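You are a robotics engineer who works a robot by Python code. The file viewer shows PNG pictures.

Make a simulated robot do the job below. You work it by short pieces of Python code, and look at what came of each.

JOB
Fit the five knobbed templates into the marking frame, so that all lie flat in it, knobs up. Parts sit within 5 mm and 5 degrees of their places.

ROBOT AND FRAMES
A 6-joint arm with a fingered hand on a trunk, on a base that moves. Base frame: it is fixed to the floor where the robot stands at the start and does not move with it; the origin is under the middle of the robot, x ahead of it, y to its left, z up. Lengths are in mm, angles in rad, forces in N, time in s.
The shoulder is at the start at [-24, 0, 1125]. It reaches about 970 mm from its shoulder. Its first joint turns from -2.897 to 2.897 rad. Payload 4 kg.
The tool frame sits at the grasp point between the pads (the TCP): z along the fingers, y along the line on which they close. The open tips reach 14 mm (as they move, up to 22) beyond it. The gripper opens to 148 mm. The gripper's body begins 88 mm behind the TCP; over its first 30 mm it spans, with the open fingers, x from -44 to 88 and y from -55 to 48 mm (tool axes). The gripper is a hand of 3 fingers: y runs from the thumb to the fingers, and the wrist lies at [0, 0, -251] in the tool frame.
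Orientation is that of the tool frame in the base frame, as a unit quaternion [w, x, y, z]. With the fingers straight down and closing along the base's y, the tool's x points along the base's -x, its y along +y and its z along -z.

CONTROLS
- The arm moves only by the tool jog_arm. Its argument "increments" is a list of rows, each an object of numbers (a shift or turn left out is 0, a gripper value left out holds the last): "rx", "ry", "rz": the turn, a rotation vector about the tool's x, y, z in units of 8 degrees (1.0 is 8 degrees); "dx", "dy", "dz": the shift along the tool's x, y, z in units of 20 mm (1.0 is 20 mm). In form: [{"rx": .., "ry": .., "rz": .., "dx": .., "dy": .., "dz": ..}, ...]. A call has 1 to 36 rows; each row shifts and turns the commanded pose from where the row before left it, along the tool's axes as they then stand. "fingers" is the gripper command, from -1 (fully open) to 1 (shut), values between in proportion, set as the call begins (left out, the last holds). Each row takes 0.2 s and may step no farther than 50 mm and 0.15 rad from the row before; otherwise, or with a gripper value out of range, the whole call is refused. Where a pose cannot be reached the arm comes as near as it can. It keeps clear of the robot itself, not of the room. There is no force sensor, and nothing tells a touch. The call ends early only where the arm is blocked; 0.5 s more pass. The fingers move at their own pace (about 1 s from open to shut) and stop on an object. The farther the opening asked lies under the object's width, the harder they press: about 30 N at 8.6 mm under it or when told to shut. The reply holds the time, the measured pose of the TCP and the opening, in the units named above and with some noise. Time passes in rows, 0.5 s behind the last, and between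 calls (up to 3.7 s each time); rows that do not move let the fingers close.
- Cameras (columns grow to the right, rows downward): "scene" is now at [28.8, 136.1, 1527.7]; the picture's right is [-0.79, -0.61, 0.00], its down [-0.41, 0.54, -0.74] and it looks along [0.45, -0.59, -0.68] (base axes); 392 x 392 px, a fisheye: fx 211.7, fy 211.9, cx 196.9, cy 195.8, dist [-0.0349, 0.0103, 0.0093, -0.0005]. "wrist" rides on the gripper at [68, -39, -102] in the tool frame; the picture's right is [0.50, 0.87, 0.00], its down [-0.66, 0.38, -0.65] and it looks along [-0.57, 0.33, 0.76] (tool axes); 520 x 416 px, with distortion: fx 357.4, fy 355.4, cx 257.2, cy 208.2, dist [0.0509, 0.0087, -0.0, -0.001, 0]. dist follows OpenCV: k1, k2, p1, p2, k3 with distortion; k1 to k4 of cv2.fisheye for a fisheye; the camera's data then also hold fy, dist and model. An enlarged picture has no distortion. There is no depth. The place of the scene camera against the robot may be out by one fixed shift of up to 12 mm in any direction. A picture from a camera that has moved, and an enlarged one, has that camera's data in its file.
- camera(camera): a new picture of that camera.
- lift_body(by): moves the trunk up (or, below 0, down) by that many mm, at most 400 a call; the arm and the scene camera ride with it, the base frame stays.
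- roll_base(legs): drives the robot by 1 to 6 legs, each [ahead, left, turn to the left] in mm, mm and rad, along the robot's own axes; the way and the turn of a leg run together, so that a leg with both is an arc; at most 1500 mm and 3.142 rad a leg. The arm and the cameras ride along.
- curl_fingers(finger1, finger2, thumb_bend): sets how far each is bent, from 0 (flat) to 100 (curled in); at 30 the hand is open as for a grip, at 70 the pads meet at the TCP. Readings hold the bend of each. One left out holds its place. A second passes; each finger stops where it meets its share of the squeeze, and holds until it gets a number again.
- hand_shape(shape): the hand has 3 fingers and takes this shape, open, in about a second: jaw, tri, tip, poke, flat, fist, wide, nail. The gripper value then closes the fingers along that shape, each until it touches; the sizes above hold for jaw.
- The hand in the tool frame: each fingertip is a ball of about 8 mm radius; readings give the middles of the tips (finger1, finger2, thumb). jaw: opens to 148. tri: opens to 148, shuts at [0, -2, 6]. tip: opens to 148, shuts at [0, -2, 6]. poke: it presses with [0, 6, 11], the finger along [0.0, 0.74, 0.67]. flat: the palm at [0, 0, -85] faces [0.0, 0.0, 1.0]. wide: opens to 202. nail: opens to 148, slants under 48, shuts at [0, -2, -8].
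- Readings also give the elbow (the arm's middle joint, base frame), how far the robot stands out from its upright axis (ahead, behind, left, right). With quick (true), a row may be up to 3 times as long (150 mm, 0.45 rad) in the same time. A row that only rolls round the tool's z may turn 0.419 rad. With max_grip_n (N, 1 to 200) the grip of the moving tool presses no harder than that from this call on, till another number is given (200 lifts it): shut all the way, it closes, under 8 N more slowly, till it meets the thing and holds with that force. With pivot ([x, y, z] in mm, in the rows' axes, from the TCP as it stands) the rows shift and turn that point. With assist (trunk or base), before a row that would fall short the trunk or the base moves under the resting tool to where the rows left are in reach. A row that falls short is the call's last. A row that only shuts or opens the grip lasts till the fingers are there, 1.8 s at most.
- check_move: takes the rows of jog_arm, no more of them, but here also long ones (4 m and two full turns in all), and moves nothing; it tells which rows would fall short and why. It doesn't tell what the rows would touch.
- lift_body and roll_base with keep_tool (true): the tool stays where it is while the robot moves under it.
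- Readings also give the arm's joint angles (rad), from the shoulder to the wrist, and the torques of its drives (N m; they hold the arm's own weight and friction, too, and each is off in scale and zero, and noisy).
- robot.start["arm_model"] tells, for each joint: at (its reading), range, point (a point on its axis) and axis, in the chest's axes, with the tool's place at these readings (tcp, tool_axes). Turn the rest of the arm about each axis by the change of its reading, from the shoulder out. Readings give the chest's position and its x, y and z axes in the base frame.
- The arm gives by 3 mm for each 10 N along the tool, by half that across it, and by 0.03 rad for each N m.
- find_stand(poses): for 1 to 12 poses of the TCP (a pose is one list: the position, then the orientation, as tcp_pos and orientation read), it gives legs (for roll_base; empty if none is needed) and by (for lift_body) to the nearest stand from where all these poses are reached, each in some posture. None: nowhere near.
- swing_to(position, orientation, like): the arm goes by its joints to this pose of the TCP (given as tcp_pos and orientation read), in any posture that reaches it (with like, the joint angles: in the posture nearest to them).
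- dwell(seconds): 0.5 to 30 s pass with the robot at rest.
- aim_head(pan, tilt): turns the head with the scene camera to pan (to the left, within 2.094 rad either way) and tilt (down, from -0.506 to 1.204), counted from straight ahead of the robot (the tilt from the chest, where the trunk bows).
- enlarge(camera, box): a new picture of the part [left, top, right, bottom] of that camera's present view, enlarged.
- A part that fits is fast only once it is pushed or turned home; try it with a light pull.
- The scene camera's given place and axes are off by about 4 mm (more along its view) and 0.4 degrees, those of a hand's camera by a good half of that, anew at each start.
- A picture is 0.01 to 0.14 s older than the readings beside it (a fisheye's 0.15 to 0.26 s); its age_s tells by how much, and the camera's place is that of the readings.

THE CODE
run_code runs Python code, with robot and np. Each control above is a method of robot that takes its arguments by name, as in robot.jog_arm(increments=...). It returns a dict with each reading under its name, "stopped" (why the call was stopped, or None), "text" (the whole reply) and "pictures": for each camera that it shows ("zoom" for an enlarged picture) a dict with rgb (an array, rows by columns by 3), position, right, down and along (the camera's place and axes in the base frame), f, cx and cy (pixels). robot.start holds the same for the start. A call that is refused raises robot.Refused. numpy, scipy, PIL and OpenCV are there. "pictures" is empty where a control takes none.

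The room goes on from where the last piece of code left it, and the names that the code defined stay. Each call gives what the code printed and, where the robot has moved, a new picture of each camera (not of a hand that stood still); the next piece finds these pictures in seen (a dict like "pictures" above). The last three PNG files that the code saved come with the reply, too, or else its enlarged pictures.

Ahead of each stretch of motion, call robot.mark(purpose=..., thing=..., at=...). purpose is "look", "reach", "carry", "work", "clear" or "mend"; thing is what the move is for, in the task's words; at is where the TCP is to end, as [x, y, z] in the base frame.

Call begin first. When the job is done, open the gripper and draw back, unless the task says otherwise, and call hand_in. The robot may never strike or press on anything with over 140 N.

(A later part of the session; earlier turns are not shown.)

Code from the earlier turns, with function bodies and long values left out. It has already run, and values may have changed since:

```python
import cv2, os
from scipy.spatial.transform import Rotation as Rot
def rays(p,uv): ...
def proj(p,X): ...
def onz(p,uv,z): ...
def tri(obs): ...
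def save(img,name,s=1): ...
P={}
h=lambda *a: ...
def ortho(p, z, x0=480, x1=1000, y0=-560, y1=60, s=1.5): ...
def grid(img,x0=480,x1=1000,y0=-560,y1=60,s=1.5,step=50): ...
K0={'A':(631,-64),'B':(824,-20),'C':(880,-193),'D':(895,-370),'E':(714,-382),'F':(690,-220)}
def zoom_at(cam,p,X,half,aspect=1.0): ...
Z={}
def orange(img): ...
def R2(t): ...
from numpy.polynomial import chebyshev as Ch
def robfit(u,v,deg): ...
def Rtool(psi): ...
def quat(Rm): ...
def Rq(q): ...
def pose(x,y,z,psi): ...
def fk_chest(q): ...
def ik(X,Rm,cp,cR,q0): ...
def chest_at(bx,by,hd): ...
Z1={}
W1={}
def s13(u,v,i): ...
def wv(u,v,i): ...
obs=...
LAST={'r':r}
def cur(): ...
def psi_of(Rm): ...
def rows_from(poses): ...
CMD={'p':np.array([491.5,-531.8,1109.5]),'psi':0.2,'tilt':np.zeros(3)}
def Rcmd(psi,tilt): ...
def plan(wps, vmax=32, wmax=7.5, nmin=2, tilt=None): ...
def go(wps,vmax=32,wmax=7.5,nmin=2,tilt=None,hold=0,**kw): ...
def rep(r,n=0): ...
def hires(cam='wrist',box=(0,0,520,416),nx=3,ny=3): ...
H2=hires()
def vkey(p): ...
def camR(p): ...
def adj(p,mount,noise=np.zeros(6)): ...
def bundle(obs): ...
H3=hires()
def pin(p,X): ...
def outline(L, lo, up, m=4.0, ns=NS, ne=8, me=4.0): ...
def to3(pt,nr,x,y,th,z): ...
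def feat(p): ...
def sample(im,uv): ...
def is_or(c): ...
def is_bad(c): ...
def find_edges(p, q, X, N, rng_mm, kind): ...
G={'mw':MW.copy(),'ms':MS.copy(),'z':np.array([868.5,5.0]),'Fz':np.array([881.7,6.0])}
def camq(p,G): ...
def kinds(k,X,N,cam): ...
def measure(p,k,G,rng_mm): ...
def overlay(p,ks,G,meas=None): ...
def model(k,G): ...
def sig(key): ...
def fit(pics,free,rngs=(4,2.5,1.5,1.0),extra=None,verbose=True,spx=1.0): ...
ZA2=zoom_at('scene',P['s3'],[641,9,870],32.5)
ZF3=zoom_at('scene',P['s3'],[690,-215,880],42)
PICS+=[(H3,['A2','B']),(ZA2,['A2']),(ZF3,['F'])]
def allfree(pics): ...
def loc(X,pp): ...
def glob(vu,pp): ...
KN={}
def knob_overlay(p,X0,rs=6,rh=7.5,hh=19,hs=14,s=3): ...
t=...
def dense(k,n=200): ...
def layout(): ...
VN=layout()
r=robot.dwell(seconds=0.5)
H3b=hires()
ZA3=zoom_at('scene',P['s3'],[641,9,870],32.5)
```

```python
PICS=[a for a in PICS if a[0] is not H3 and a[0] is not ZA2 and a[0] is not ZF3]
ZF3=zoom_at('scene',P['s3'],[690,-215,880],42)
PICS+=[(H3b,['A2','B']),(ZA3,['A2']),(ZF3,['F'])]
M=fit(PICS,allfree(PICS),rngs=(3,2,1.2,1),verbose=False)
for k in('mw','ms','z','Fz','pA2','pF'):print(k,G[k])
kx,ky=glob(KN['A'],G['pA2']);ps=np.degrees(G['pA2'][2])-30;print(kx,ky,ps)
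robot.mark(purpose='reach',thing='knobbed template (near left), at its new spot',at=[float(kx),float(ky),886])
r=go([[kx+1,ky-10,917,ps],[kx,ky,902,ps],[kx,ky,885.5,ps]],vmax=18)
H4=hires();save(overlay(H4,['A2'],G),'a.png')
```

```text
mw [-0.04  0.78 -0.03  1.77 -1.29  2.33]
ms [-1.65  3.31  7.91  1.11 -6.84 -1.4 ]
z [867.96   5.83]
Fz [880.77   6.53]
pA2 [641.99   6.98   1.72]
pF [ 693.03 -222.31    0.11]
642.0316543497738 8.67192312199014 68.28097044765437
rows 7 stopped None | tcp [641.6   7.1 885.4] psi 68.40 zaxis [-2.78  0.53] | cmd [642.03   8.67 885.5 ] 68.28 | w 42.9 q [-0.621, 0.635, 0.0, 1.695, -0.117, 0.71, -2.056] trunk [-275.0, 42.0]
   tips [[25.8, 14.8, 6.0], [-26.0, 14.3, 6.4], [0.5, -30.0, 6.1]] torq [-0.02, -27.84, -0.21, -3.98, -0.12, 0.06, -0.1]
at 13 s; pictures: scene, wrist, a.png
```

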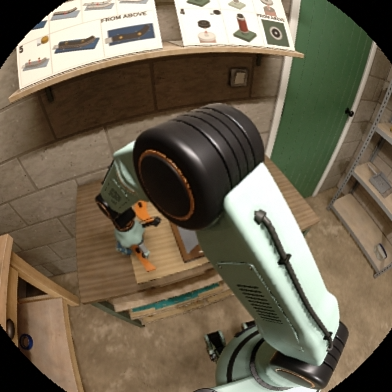

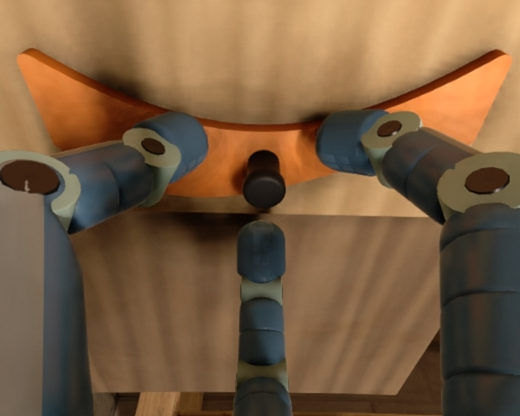

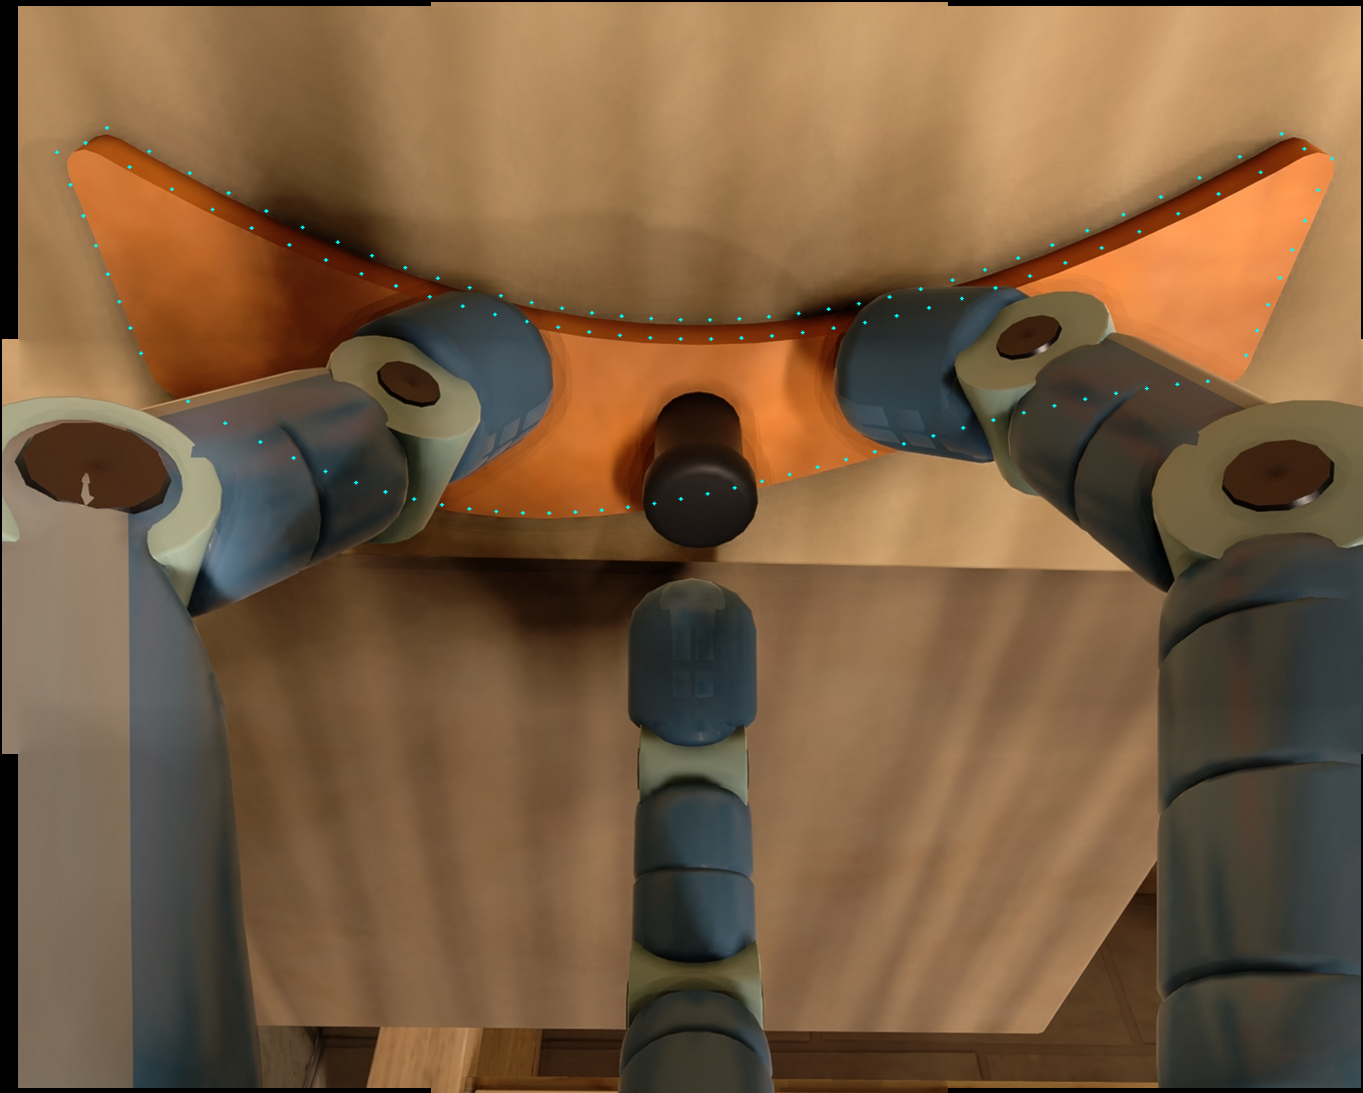

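```python
PICS+=[(H4,['A2'])]
M=fit(PICS,allfree(PICS),rngs=(2,1.2,1),verbose=False)
for k in('mw','ms','z','Fz','pA2','pF',vkey(H4)):print(k,G[k])
# camera in the tool frame
Cpos=np.array([68,-39,-102.])
def toolpose(p):
    # tool pose as it follows from the adjusted camera pose
    q=adj({k:p[k] for k in('position','right','down','along')},np.zeros(6),G[vkey(p)]);Rm=camR(q)@CR.T
    return q['position']-Rm@Cpos,Rm
Ls=[];Ps=[]
for p,r_ in((P['w0'],robot.start),(H2,H2['r']),(H3b,H3b['r']),(H4,H4['r'])):
    Rm=Rq(r_['orientation']);Ls.append(Rm.T@camR(p));Ps.append(Rm.T@(p['position']-r_['tcp_pos']))
print(np.array(Ps));CR=Rot.from_matrix(Ls).mean().as_matrix();print(CR*100,[np.degrees(Rot.from_matrix(CR.T@L).magnitude()) for L in Ls])
def intool(p,X):
    t,Rm=toolpose(p);return (X-t)@Rm
print('knob foot in tool',intool(H4,np.r_[glob(KN['A'],G['pA2']),G['z'][0]]))
q=camq(H4,G);t,Rm=toolpose(H4);im=overlay(H4,['A2'],G)
for tip in H4['r']['fingertips']:
    X=t+Rm@np.array(tip);uv=pin(q,X[None])[0];d=np.linalg.norm(X-q['position']);cv2.circle(im,(int(uv[0]),int(uv[1])),int(8*q['f']/d),(255,255,0),1)
save(im,'a.png')
```

```text
mw [ 0.06  0.56 -0.12  1.63 -1.24  2.26]
ms [-1.31  3.22  7.67  0.92 -7.01 -1.45]
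z [868.11   5.83]
Fz [880.91   6.53]
pA2 [641.65   6.98   1.71]
pF [ 692.66 -222.32    0.11]
(np.float64(655.7), np.float64(-69.9), np.float64(988.7)) [ 0.23 -0.19 -0.37 -0.37 -0.55 -0.88]
[[  67.5   -39.6  -102.9 ]
 [  67.87  -39.2  -101.32]
 [  68.39  -40.65 -101.99]
 [  66.46  -41.17 -103.38]]
[[ 50.   -65.56 -56.58]
 [ 86.6   37.82  32.7 ]
 [ -0.04 -65.35  75.69]] [np.float64(0.12041368105838454), np.float64(0.125788051733375), np.float64(0.1361248292992535), np.float64(0.10071598699184639)]
knob foot in tool [-0.22  2.87 18.21]
at 13 s; pictures: a.png
```

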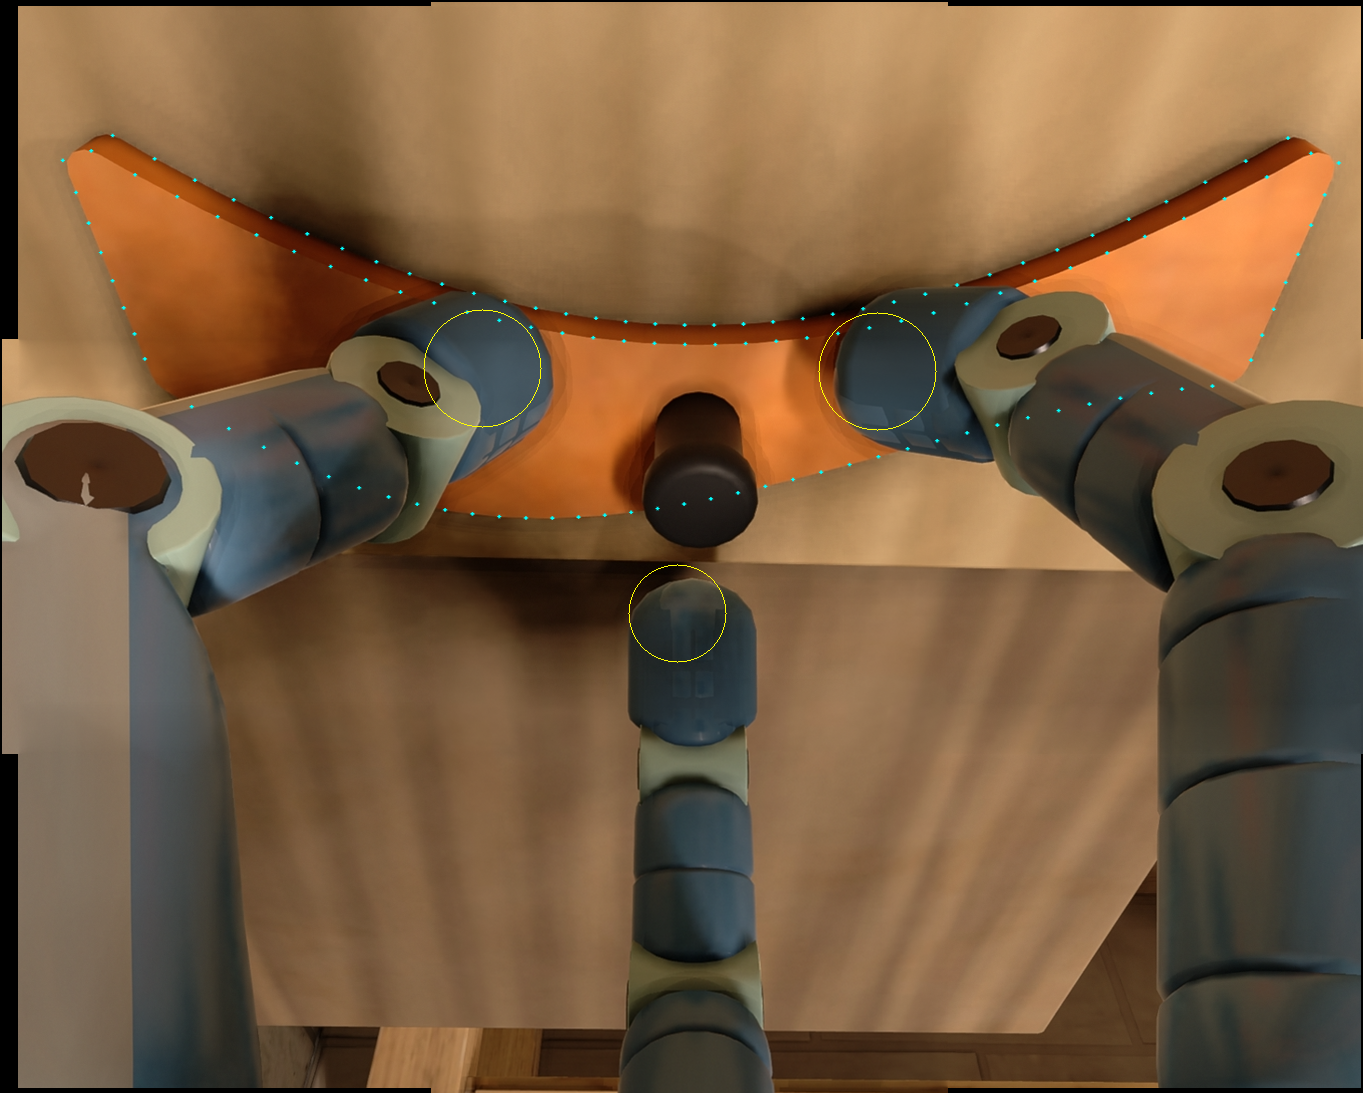

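```python
robot.mark(purpose='reach',thing='knobbed template (near left)',at=[642,8.7,884.5])
r=go([[CMD['p'][0],CMD['p'][1],884.5,CMD['psi']]],nmin=1,hold=2,fingers=1,max_grip_n=20)
H5=hires();save(overlay(H5,['A2'],G),'a.png')
```

```text
rows 4 stopped None | tcp [643.2   6.7 885.3] psi 68.40 zaxis [-2.78  0.53] | cmd [642.03   8.67 884.5 ] 68.28 | w 10.9 q [-0.621, 0.635, 0.0, 1.696, -0.117, 0.707, -2.056] trunk [-275.0, 42.0]
   tips [[9.0, 3.7, 5.2], [-12.8, 6.5, 5.3], [-0.3, -11.1, 6.0]] torq [-0.48, -27.65, 0.3, -4.58, -0.13, 0.17, -0.04]
at 15 s; pictures: scene, wrist, a.png
```

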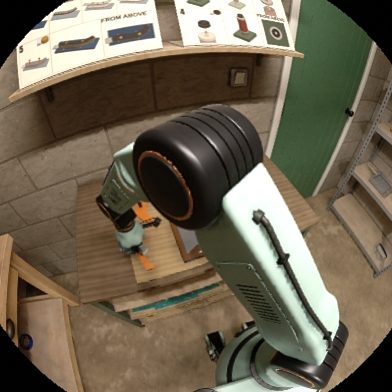

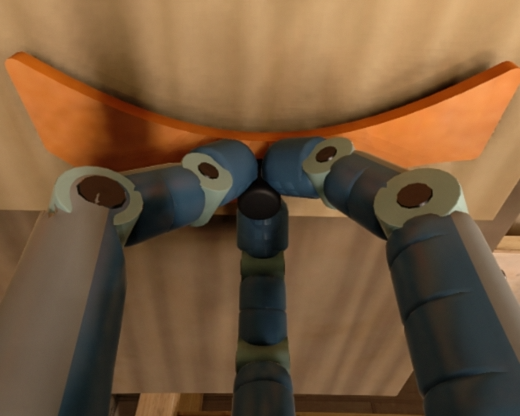

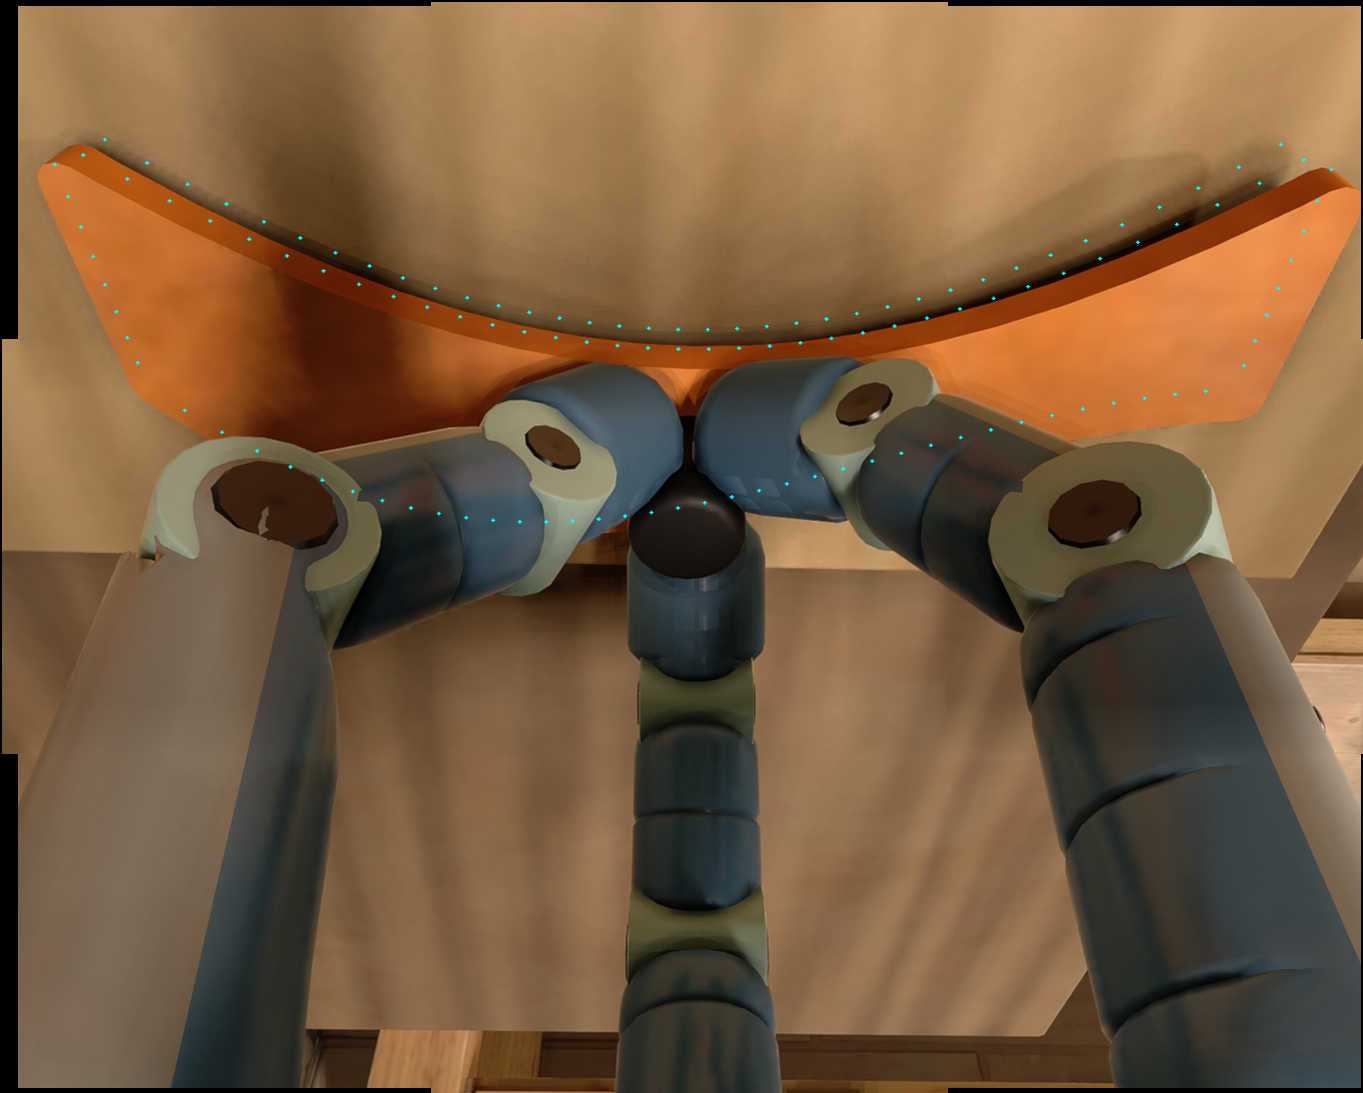

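```python
def Rpp(pp): return Rot.from_rotvec([pp[4],pp[5],0]).as_matrix()@Rot.from_euler('z',pp[2]).as_matrix()
def pp_from(t,Rm):
    z=Rm[:,2];a=np.cross([0,0,1.],z);a=a/max(np.linalg.norm(a),1e-9)*np.arccos(np.clip(z[2],-1,1));Ry=Rot.from_rotvec(-a).as_matrix()@Rm
    return np.array([t[0],t[1],np.arctan2(Ry[1,0],Ry[0,0]),t[2],a[0],a[1]])
def inhand(p,k):
    t,Rm=toolpose(p);pp=G['p'+k];return Rm.T@(pp[[0,1,3]]-t),Rm.T@Rpp(pp)
def fromhand(p,ih):
    camq(p,G);t,Rm=toolpose(p);return pp_from(t+Rm@ih[0],Rm@ih[1])
G['pAh']=np.r_[G['pA2']+[0,0,-0.012],872.5,0,0]
M=fit([(H5,['Ah'])],['pAh'],rngs=(4,3,2,1,.6))
IH=inhand(H5,'Ah');print(IH[0],IH[1])
save(overlay(H5,['Ah'],G),'a.png')
```

```text
n 66 median abs 0.9038774042829092 outliers 0.19696969696969696
pAh [642.91   6.71  98.09 872.86  -3.97   2.15] +- [0.2  0.07 0.1  0.13 0.25 0.23]
[ 0.27  0.46 13.01] [[-0.87  0.49 -0.08]
 [ 0.49  0.87 -0.01]
 [ 0.06 -0.04 -1.  ]]
at 15 s; pictures: a.png
```

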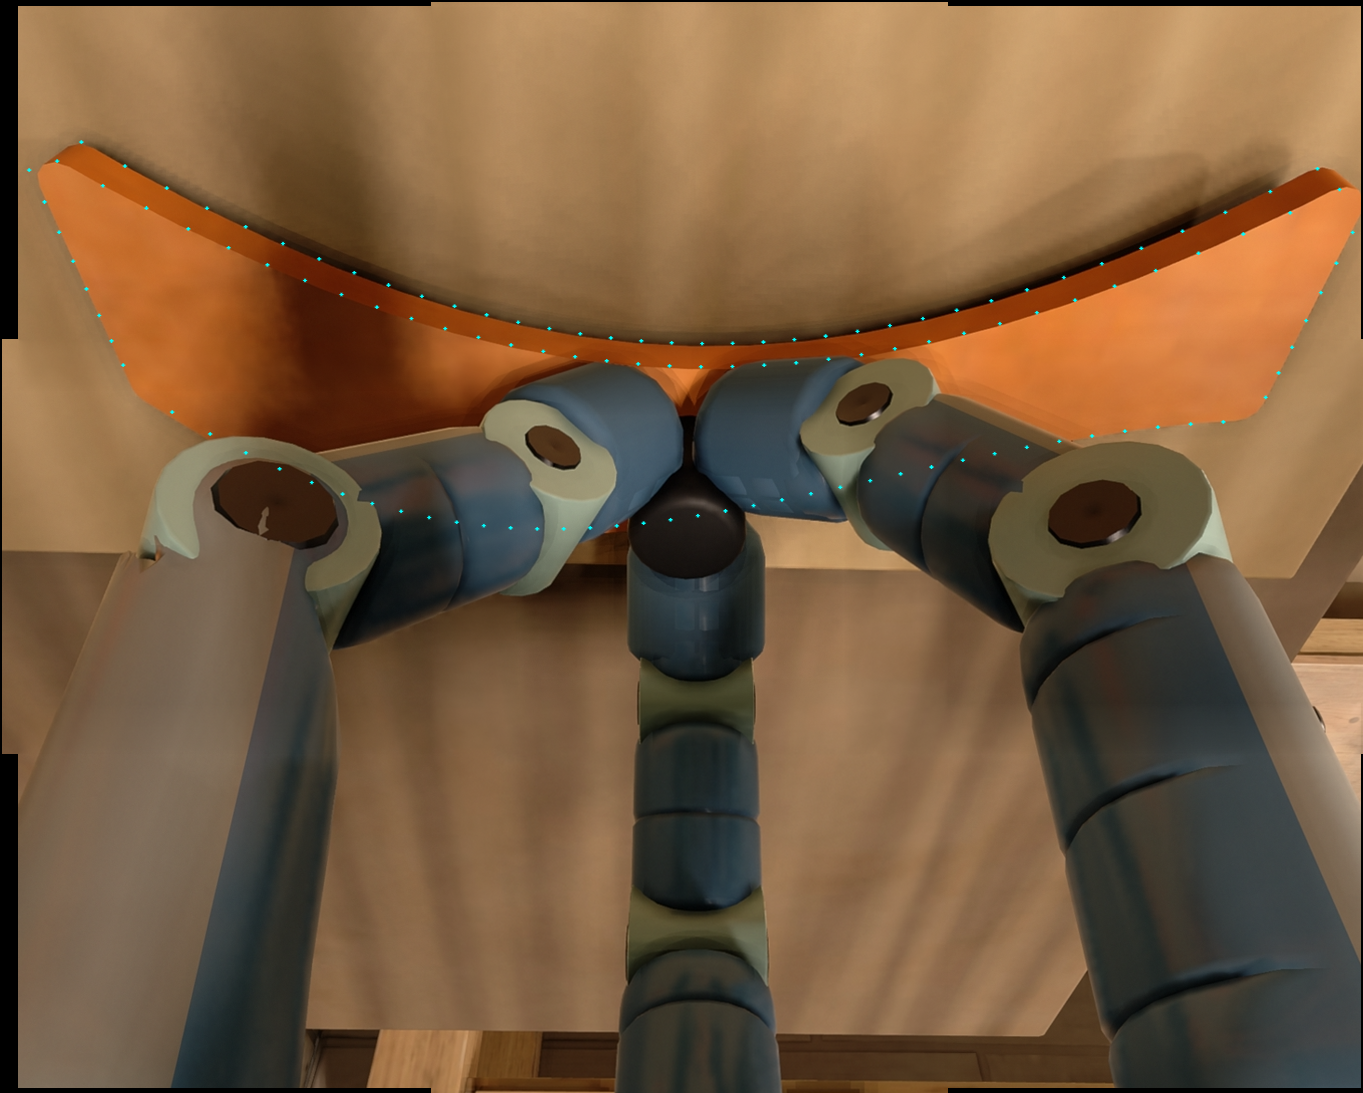

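```python
_hires=hires
def hires(*a,**k):
    last=None;same=0
    for i in range(30):
        p=robot.camera(camera='wrist')['pictures']['wrist'];key=tuple(p['position'])+tuple(p['along'])
        same=same+1 if key==last else 0;last=key
        if same>=2:break
    return _hires(*a,**k)
H5=hires();print(H5['position'])
G['pAh']=fromhand(H5,IH)
M=fit([(H5,['Ah'])],['pAh'],rngs=(2,1.5,1,1,.6,.6))
IH=inhand(H5,'Ah');print(IH[0],IH[1])
def showm(p,ks,M):
    im=overlay(p,ks,G)
    for m in M:
        if m[0] is p:
            for f in m[3]:cv2.circle(im,(int(round(f[0])),int(round(f[1]))),4,(0,0,255),1)
    return im
save(showm(H5,['Ah'],M),'a.png')
```

```text
[655.3 -70.8 987.8]
n 66 median abs 0.8607622778171462 outliers 0.24242424242424243
pAh [642.98   6.69  98.1  872.86  -4.01   2.21] +- [0.2  0.07 0.1  0.13 0.25 0.23]
[ 0.26  0.39 13.01] [[-0.87  0.49 -0.08]
 [ 0.49  0.87 -0.01]
 [ 0.06 -0.04 -1.  ]]
at 15 s; pictures: a.png
```

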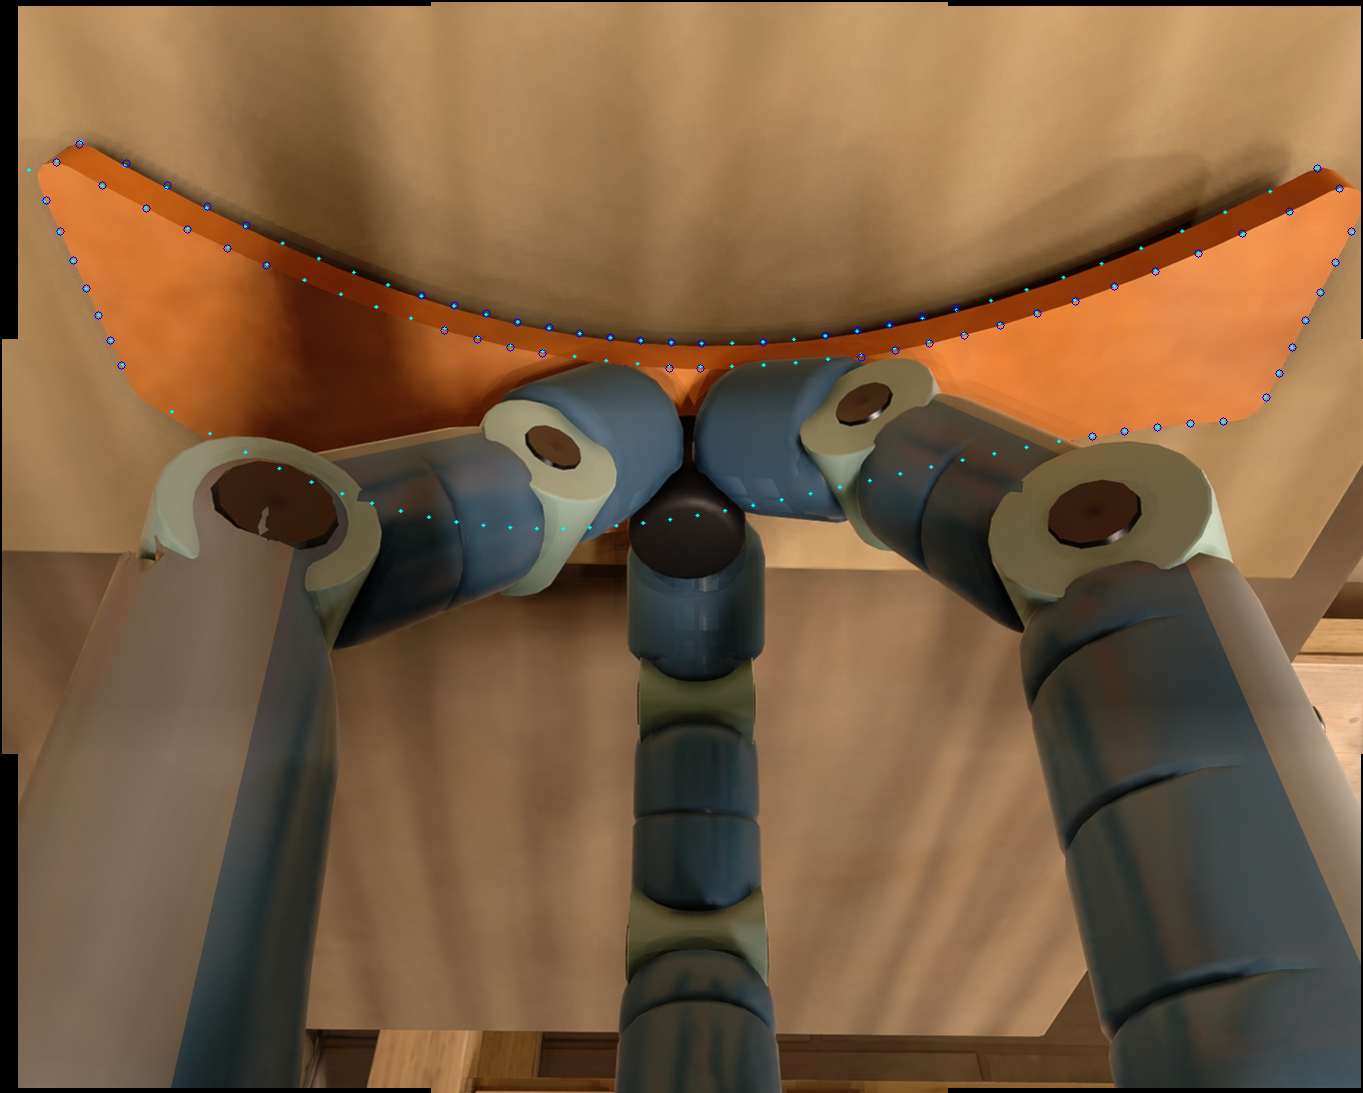

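```python
import inspect
def find_edges(p,q,X,N,rng_mm,kind):
    uv=pin(q,X);T=np.cross(N,[0,0,1.]);t2=pin(q,X+T*.5)-uv;n2=np.c_[t2[:,1],-t2[:,0]];n2/=np.linalg.norm(n2,axis=1,keepdims=True)
    o=pin(q,X+N)-uv;sc=(o*n2).sum(1);n2*=np.sign(sc)[:,None];sc=abs(sc)
    im=feat(p);H,W=im.shape[:2]
    Rr=max(2.5,float(np.median(sc))*rng_mm);s=np.arange(-Rr-4,Rr+4.01,.25)
    tt=t2/np.linalg.norm(t2,axis=1,keepdims=True)
    Gd=uv[:,None]+s[None,:,None]*n2[:,None]
    C=sum(sample(im,Gd+k*tt[:,None]) for k in(-2,-1,0,1,2))/5
    g=(C[:,4:]-C[:,:-4]);sm=s[2:-2]
    if kind=='top_sil': e=-( g[...,0]-g[...,2]*1.0)
    elif kind=='top_side': e=-(g[...,0]+g[...,1])/2
    elif kind=='bot': e=-(g[...,0]-1.3*g[...,1])
    elif kind=='grey': e=-g[...,2]
    elif kind=='dark2brown': e=g[...,0]
    elif kind=='brown2board': e=g[...,1]
    e=np.where(abs(sm)[None]<=Rr,e,-1e9);j=e.argmax(1);i=np.arange(len(X));em=e[i,j]
    jm=np.clip(j,1,len(sm)-2);a,b,c=e[i,jm-1],e[i,jm],e[i,jm+1];ok=(a>-1e8)&(c>-1e8)&(em>3)
    off=sm[jm]+.25*np.clip(.5*(a-c)/np.minimum(a-2*b+c,-1e-6),-1,1)
    f=uv+off[:,None]*n2
    ci=sample(im,(f-3*n2)[None])[0];co=sample(im,(f+3*n2)[None])[0]
    ok&=(f[:,0]>6)&(f[:,0]<W-7)&(f[:,1]>6)&(f[:,1]<H-7)&~is_bad(ci)
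    if kind!='bot': ok&=~is_bad(co)
    else: ok&=co[:,2]<=co[:,0]+3
    if kind in('top_sil','top_side'): ok&=is_or(ci)
    if kind=='top_sil': ok&=(co.max(1)>50)
    if kind=='bot': ok&=(ci[:,0]-ci[:,1])/(ci[:,0]+1)>0.42
    if kind in('grey',): ok&=(ci[:,0]-ci[:,2])/(ci[:,0]+1)<0.35
    return i[ok],f[ok],n2[ok],sc[ok]
NS=72
_outline=outline
def outline(L,lo,up,m=5.0,ns=72,ne=12,me=6.0): return _outline(L,lo,up,m,ns,ne,me)
M=fit(PICS,allfree(PICS),rngs=(1.2,1),verbose=True)
M=fit([(H5,['Ah'])],['pAh'],rngs=(2,1.5,1,1,.6,.6))
IH=inhand(H5,'Ah');print(IH[0],IH[1])
save(showm(H5,['Ah'],M),'a.png')
```

```text
n 6546 median abs 0.10271410595637628 outliers 0.0016804155209288116
mw [ 0.27  0.65 -0.05  1.55 -1.27  2.34] +- [0.95 1.5  1.7  1.21 1.53 1.53]
ms [-1.34  3.34  7.71  0.89 -7.12 -1.63] +- [1.06 1.77 1.81 1.79 2.03 1.94]
z [868.17   5.77] +- [2.11 0.03]
Fz [880.94   6.52] +- [2.1  0.05]
oF [-109.1   146.39   99.99  -99.86] +- [20.    2.12  0.2   0.23]
pA [646.25 -60.44  96.55] +- [0.95 2.24 0.23]
pA2 [641.47   7.07  98.04] +- [0.97 2.23 0.24]
pB [839.53 -14.58  96.49] +- [1.29 2.33 0.42]
pC [ 897.31 -191.45   10.27] +- [2.51 1.22 0.53]
pD [ 913.4  -367.44  190.37] +- [2.53 1.4  0.87]
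pE [ 729.72 -380.64   93.33] +- [1.19 2.38 0.57]
pF [ 692.47 -222.1     6.42] +- [2.35 0.96 0.09]
sA [158.95 -26.47   0.03 -14.24  -0.01   0.01   5.51  -5.38 -10.51   4.67  -0.01] +- 
sB [158.84 -31.61   6.39  -7.56  -3.72   0.02  10.71  -0.46 -13.38  -4.69   0.01] +- 
sC [158.91 -29.91  -5.54 -10.4    4.64   0.04  10.3    6.66 -14.38   0.95  -0.01] +- 
sD [159.27 -24.57   6.06 -14.15   0.87   0.05   4.25   5.76  -7.62  -3.77  -0.04] +- 
sE [158.88 -34.23  -0.25 -13.26  -4.6    0.05   5.98  -3.4  -17.17   1.42  -0.  ] +- 
sF [160.38 -77.89  -0.04 -14.3    0.04  -0.   110.38  -3.65 -17.06   1.36  -0.  ] +- 
[  28.8  136.1 1527.7] [ 0.41  0.2  -0.22  0.39 -0.13  2.09] +- [0.52 0.54 0.51 1.71 1.71 1.69]
[ 189.3 -270.2 1212.3] [-0.36 -0.35  0.02 -2.9   1.27 -0.2 ] +- [0.48 0.51 0.44 1.33 1.23 1.28]
[ 289.4 -113.5 1517.9] [-0.16 -0.42  0.18  0.34 -0.54 -0.56] +- [0.52 0.54 0.51 1.72 1.72 1.69]
[ 422.8 -571.7 1211.7] [ 0.44  0.23  0.08  1.02 -0.07  0.9 ] +- [0.47 0.48 0.38 1.24 1.2  1.25]
[ 584.  -412.9 1111.6] [-0.52 -0.08  0.98  0.31  0.1   0.77] +- [0.36 0.34 0.31 1.23 1.22 1.26]
[655.7 -69.9 988.7] [ 0.24 -0.22 -0.38  0.17 -0.39 -1.41] +- [0.48 0.44 0.36 1.78 2.13 1.64]
[ 656.5 -140.8 1028.5] [-0.05  0.64 -0.66  0.4   1.64 -1.87] +- [0.48 0.44 0.36 1.7  1.81 1.75]
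n 156 median abs 0.4013726154023278 outliers 0.00641025641025641
pAh [642.2    6.88  97.97 873.21  -2.95   1.77] +- [0.12 0.04 0.05 0.08 0.14 0.14]
[ 0.37  1.19 12.67] [[-0.87  0.49 -0.06]
 [ 0.49  0.87 -0.01]
 [ 0.05 -0.03 -1.  ]]
at 15 s; pictures: a.png
```

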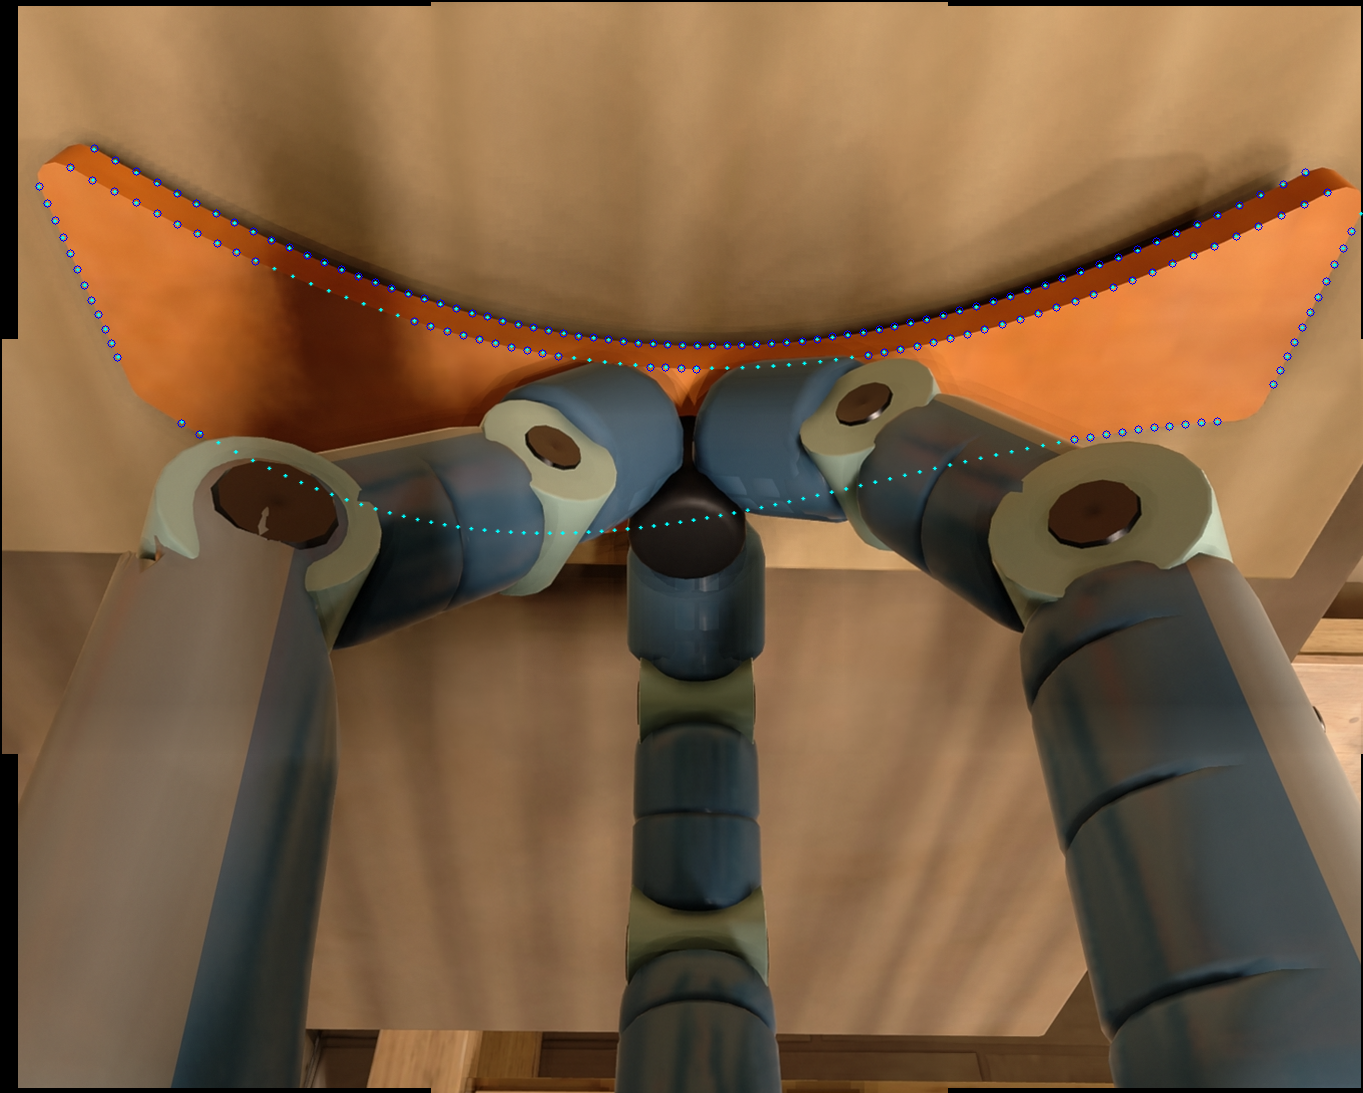

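```python
VN=layout()
def ztop_in(): return G['Fz'][0]-G['Fz'][1]+G['z'][1]
def goal(k,dv=0,du=0,dz=0,dth=0,F='pF'):
    xy=glob([VN[k]+dv,du],G[F]);return np.array([xy[0],xy[1],G[F][2]+dth,ztop_in()+dz,0,0])
def cmd_for(p,pp_now,pp_goal):
    t,Rm=toolpose(p);dR=Rpp(pp_goal)@Rpp(pp_now).T
    t1=pp_goal[[0,1,3]]+dR@(t-pp_now[[0,1,3]])
    c=p['cmd'];Rc=dR@Rcmd(c['psi'],c['tilt'])
    q=pp_from(np.zeros(3),Rc@np.diag([-1.,1,-1]))
    dpsi=np.degrees(q[2])-c['psi'];want=np.degrees(pp_goal[2]-pp_now[2]);dpsi=want+(dpsi-want+180)%360-180
    return np.r_[c['p']+t1-t,c['psi']+dpsi],np.array([q[4],q[5],0])
w,tl=cmd_for(H5,G['pAh'],goal('A',dv=2.5,dz=12));print(w,np.degrees(tl))
c=CMD['p'].copy();ps=CMD['psi']
robot.mark(purpose='carry',thing='knobbed template (first, at the near arch)',at=[float(a) for a in w[:3]])
r=go([[c[0],c[1]-2,c[2]+18,ps-1],[c[0],c[1]-45,925,ps-18],[w[0],w[1]+35,925,w[3]+12],w],vmax=26,wmax=7,tilt=tl)
H6=hires();G['pAh6']=fromhand(H6,IH)
save(overlay(H6,['Ah6','F'],G),'a.png')
```

```text
A mismatch -0.09 0.07
C mismatch 0.15 0.1
D mismatch 0.56 0.35
B mismatch -0.61 0.35
E mismatch -0.16 0.12
slack 4.485194614300352 0.14146601329244196
[ 642.38 -226.48  903.5   -23.27] [-1.85 -2.9   0.  ]
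rows 16 stopped None | tcp [ 642.2 -226.4  904.8] psi -23.23 zaxis [ 44.14 -33.56] | cmd [ 642.38 -226.48  903.5 ] -23.27 | w 11.2 q [-0.195, 0.391, 0.0, 2.082, -0.143, 0.506, -0.846] trunk [-275.0, 42.0]
   tips [[8.1, 4.2, 3.4], [-12.8, 6.5, 5.3], [0.2, -10.2, 3.8]] torq [0.05, -21.97, 0.22, -3.73, -0.19, 0.2, 0.0]
at 19 s; pictures: scene, wrist, a.png
```

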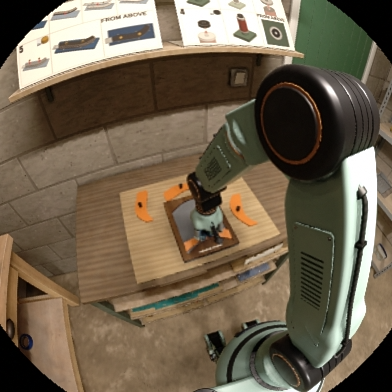

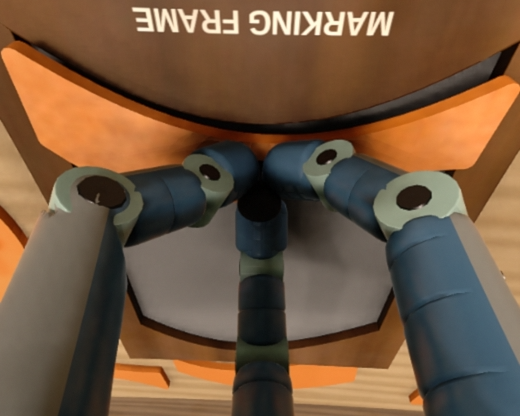

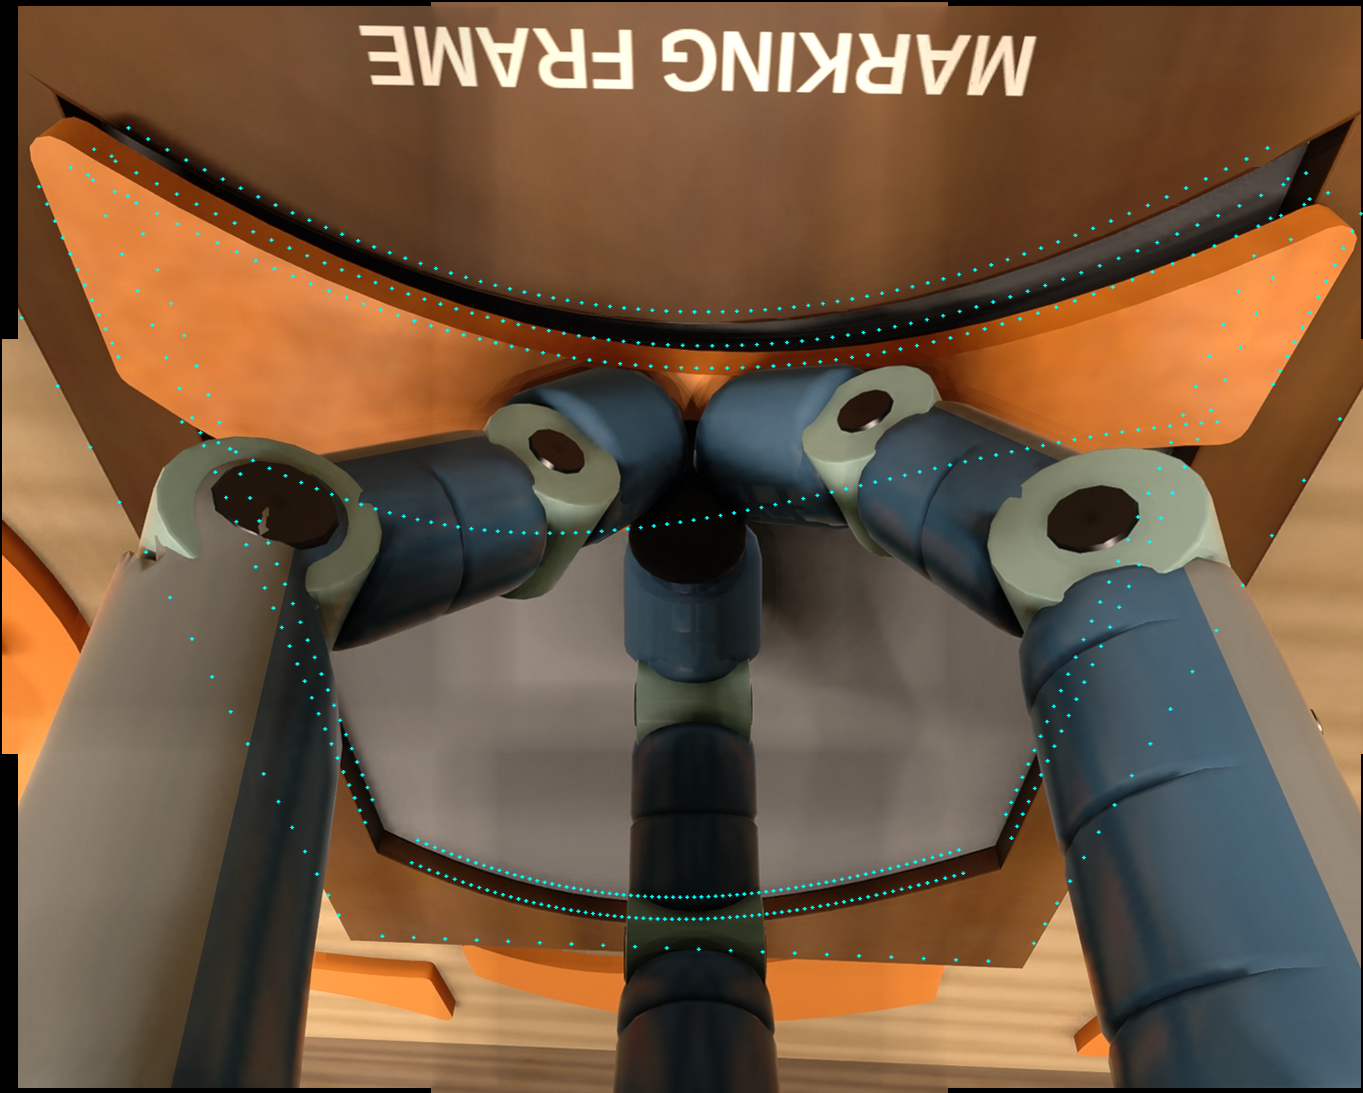

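```python
def rel(k,F='pF'):
    pp=G['p'+k];vu=loc(pp[:2],G[F])
    if len(pp)==3: print(k,'dv %.2f du %.2f dth %.2f'%(vu[0]-VN[k[0]],vu[1],np.degrees(pp[2]-G[F][2])));return
    tl=pp[4:6]@R2(G[F][2])
    X,_=model(k,G);zb=X[len(X)//2:,2]-G['Fz'][0]
    print(k,'dv %.2f du %.2f dth %.2f dz %.2f | roll(v) %.2f pitch(u) %.2f | underside over rim %.1f..%.1f'%(vu[0]-VN[k[0]],vu[1],np.degrees(pp[2]-G[F][2]),pp[3]-ztop_in(),*np.degrees(tl),zb.min(),zb.max()))
G['pAh6'][2]+=np.radians(3)
M1=fit([(H6,['F'])],[vkey(H6)],rngs=(3,2,1.5,1,.6))
M=fit([(H6,['Ah6'])],['pAh6'],rngs=(3,2,1.5,1,1,.6,.6))
rel('Ah6');print(inhand(H6,'Ah6'))
save(showm(H6,['Ah6','F'],M+M1),'a.png')
```

```text
n 200 median abs 0.2741371436719618 outliers 0.005
[ 560.1 -233.3 1003.3] [-1.25 -0.82 -0.18 -0.4   2.54  1.56] +- [0.07 0.17 0.11 0.73 0.4  0.45]
n 63 median abs 1.0247350318663537 outliers 0.19047619047619047
pAh6 [ 636.   -211.68    0.74  898.94  -18.98   -0.93] +- [1.07 1.95 0.44 1.75 2.32 0.54]
Ah6 dv -4.30 du 16.67 dth -5.67 dz 18.75 | roll(v) -18.96 pitch(u) 1.19 | underside over rim -13.7..38.3
(array([11.78, 13.49,  4.74]), array([[-0.91,  0.4 ,  0.09],
       [ 0.41,  0.87,  0.28],
       [ 0.03,  0.29, -0.96]]))
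at 19 s; pictures: a.png
```

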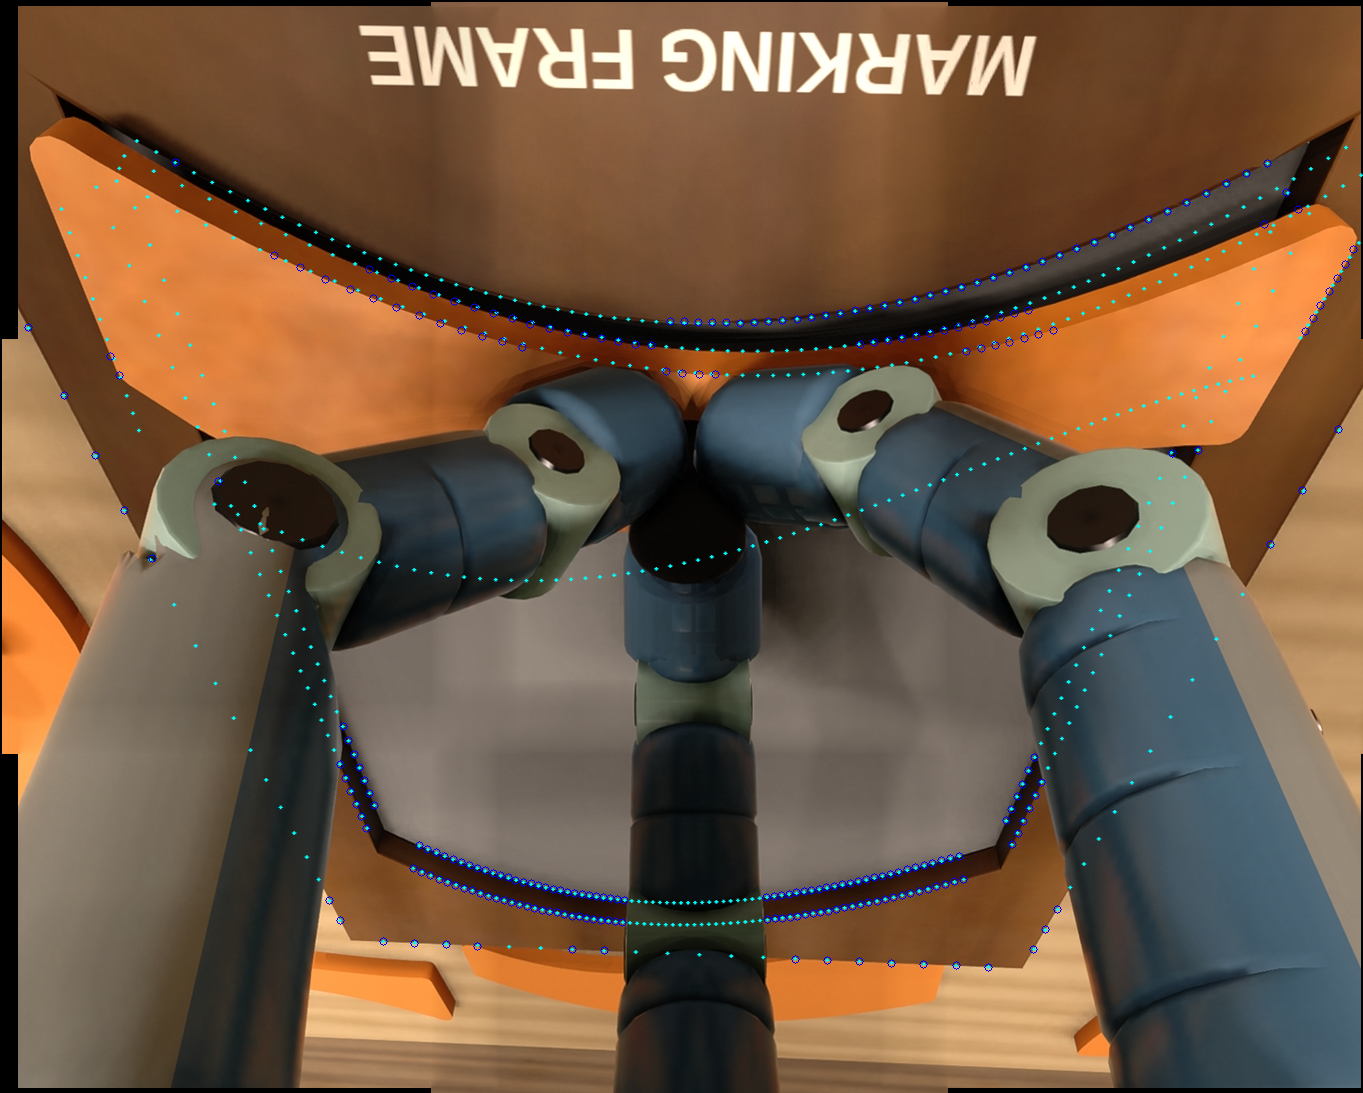

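```python
def fit_held(p,k,init,angs=(-6,-4,-2,0,2,4,6)):
    best=None
    for a in angs:
        G['p'+k]=init.copy();G['p'+k][2]+=np.radians(a)
        try: M=fit([(p,[k])],['p'+k],rngs=(2.5,1.5,1,.6),verbose=False)
        except Exception as e: continue
        _,_,i,f,n2,sc=M[0];r0=((pin(camq(p,G),model(k,G)[0][i])-f)*n2).sum(1);sco=np.sum(np.exp(-r0**2/2))
        if best is None or sco>best[0]:best=(sco,G['p'+k].copy())
    G['p'+k]=best[1];return fit([(p,[k])],['p'+k],rngs=(.6,.6))
M=fit_held(H6,'Ah6',fromhand(H6,IH))
rel('Ah6');IH6=inhand(H6,'Ah6');print(IH6)
save(showm(H6,['Ah6','F'],M+M1),'a.png')
```

```text
n 135 median abs 0.2882123758070444 outliers 0.0
pAh6 [ 646.55 -224.85    5.97  884.83    1.01    4.63] +- [0.14 0.37 0.12 0.27 0.32 0.15]
Ah6 dv 4.72 du 2.40 dth -0.45 dz 4.64 | roll(v) 1.52 pitch(u) 4.49 | underside over rim -4.3..3.1
(array([-2.28,  5.74, 19.78]), array([[-0.87,  0.48, -0.14],
       [ 0.49,  0.87,  0.  ],
       [ 0.12, -0.07, -0.99]]))
at 19 s; pictures: a.png
```

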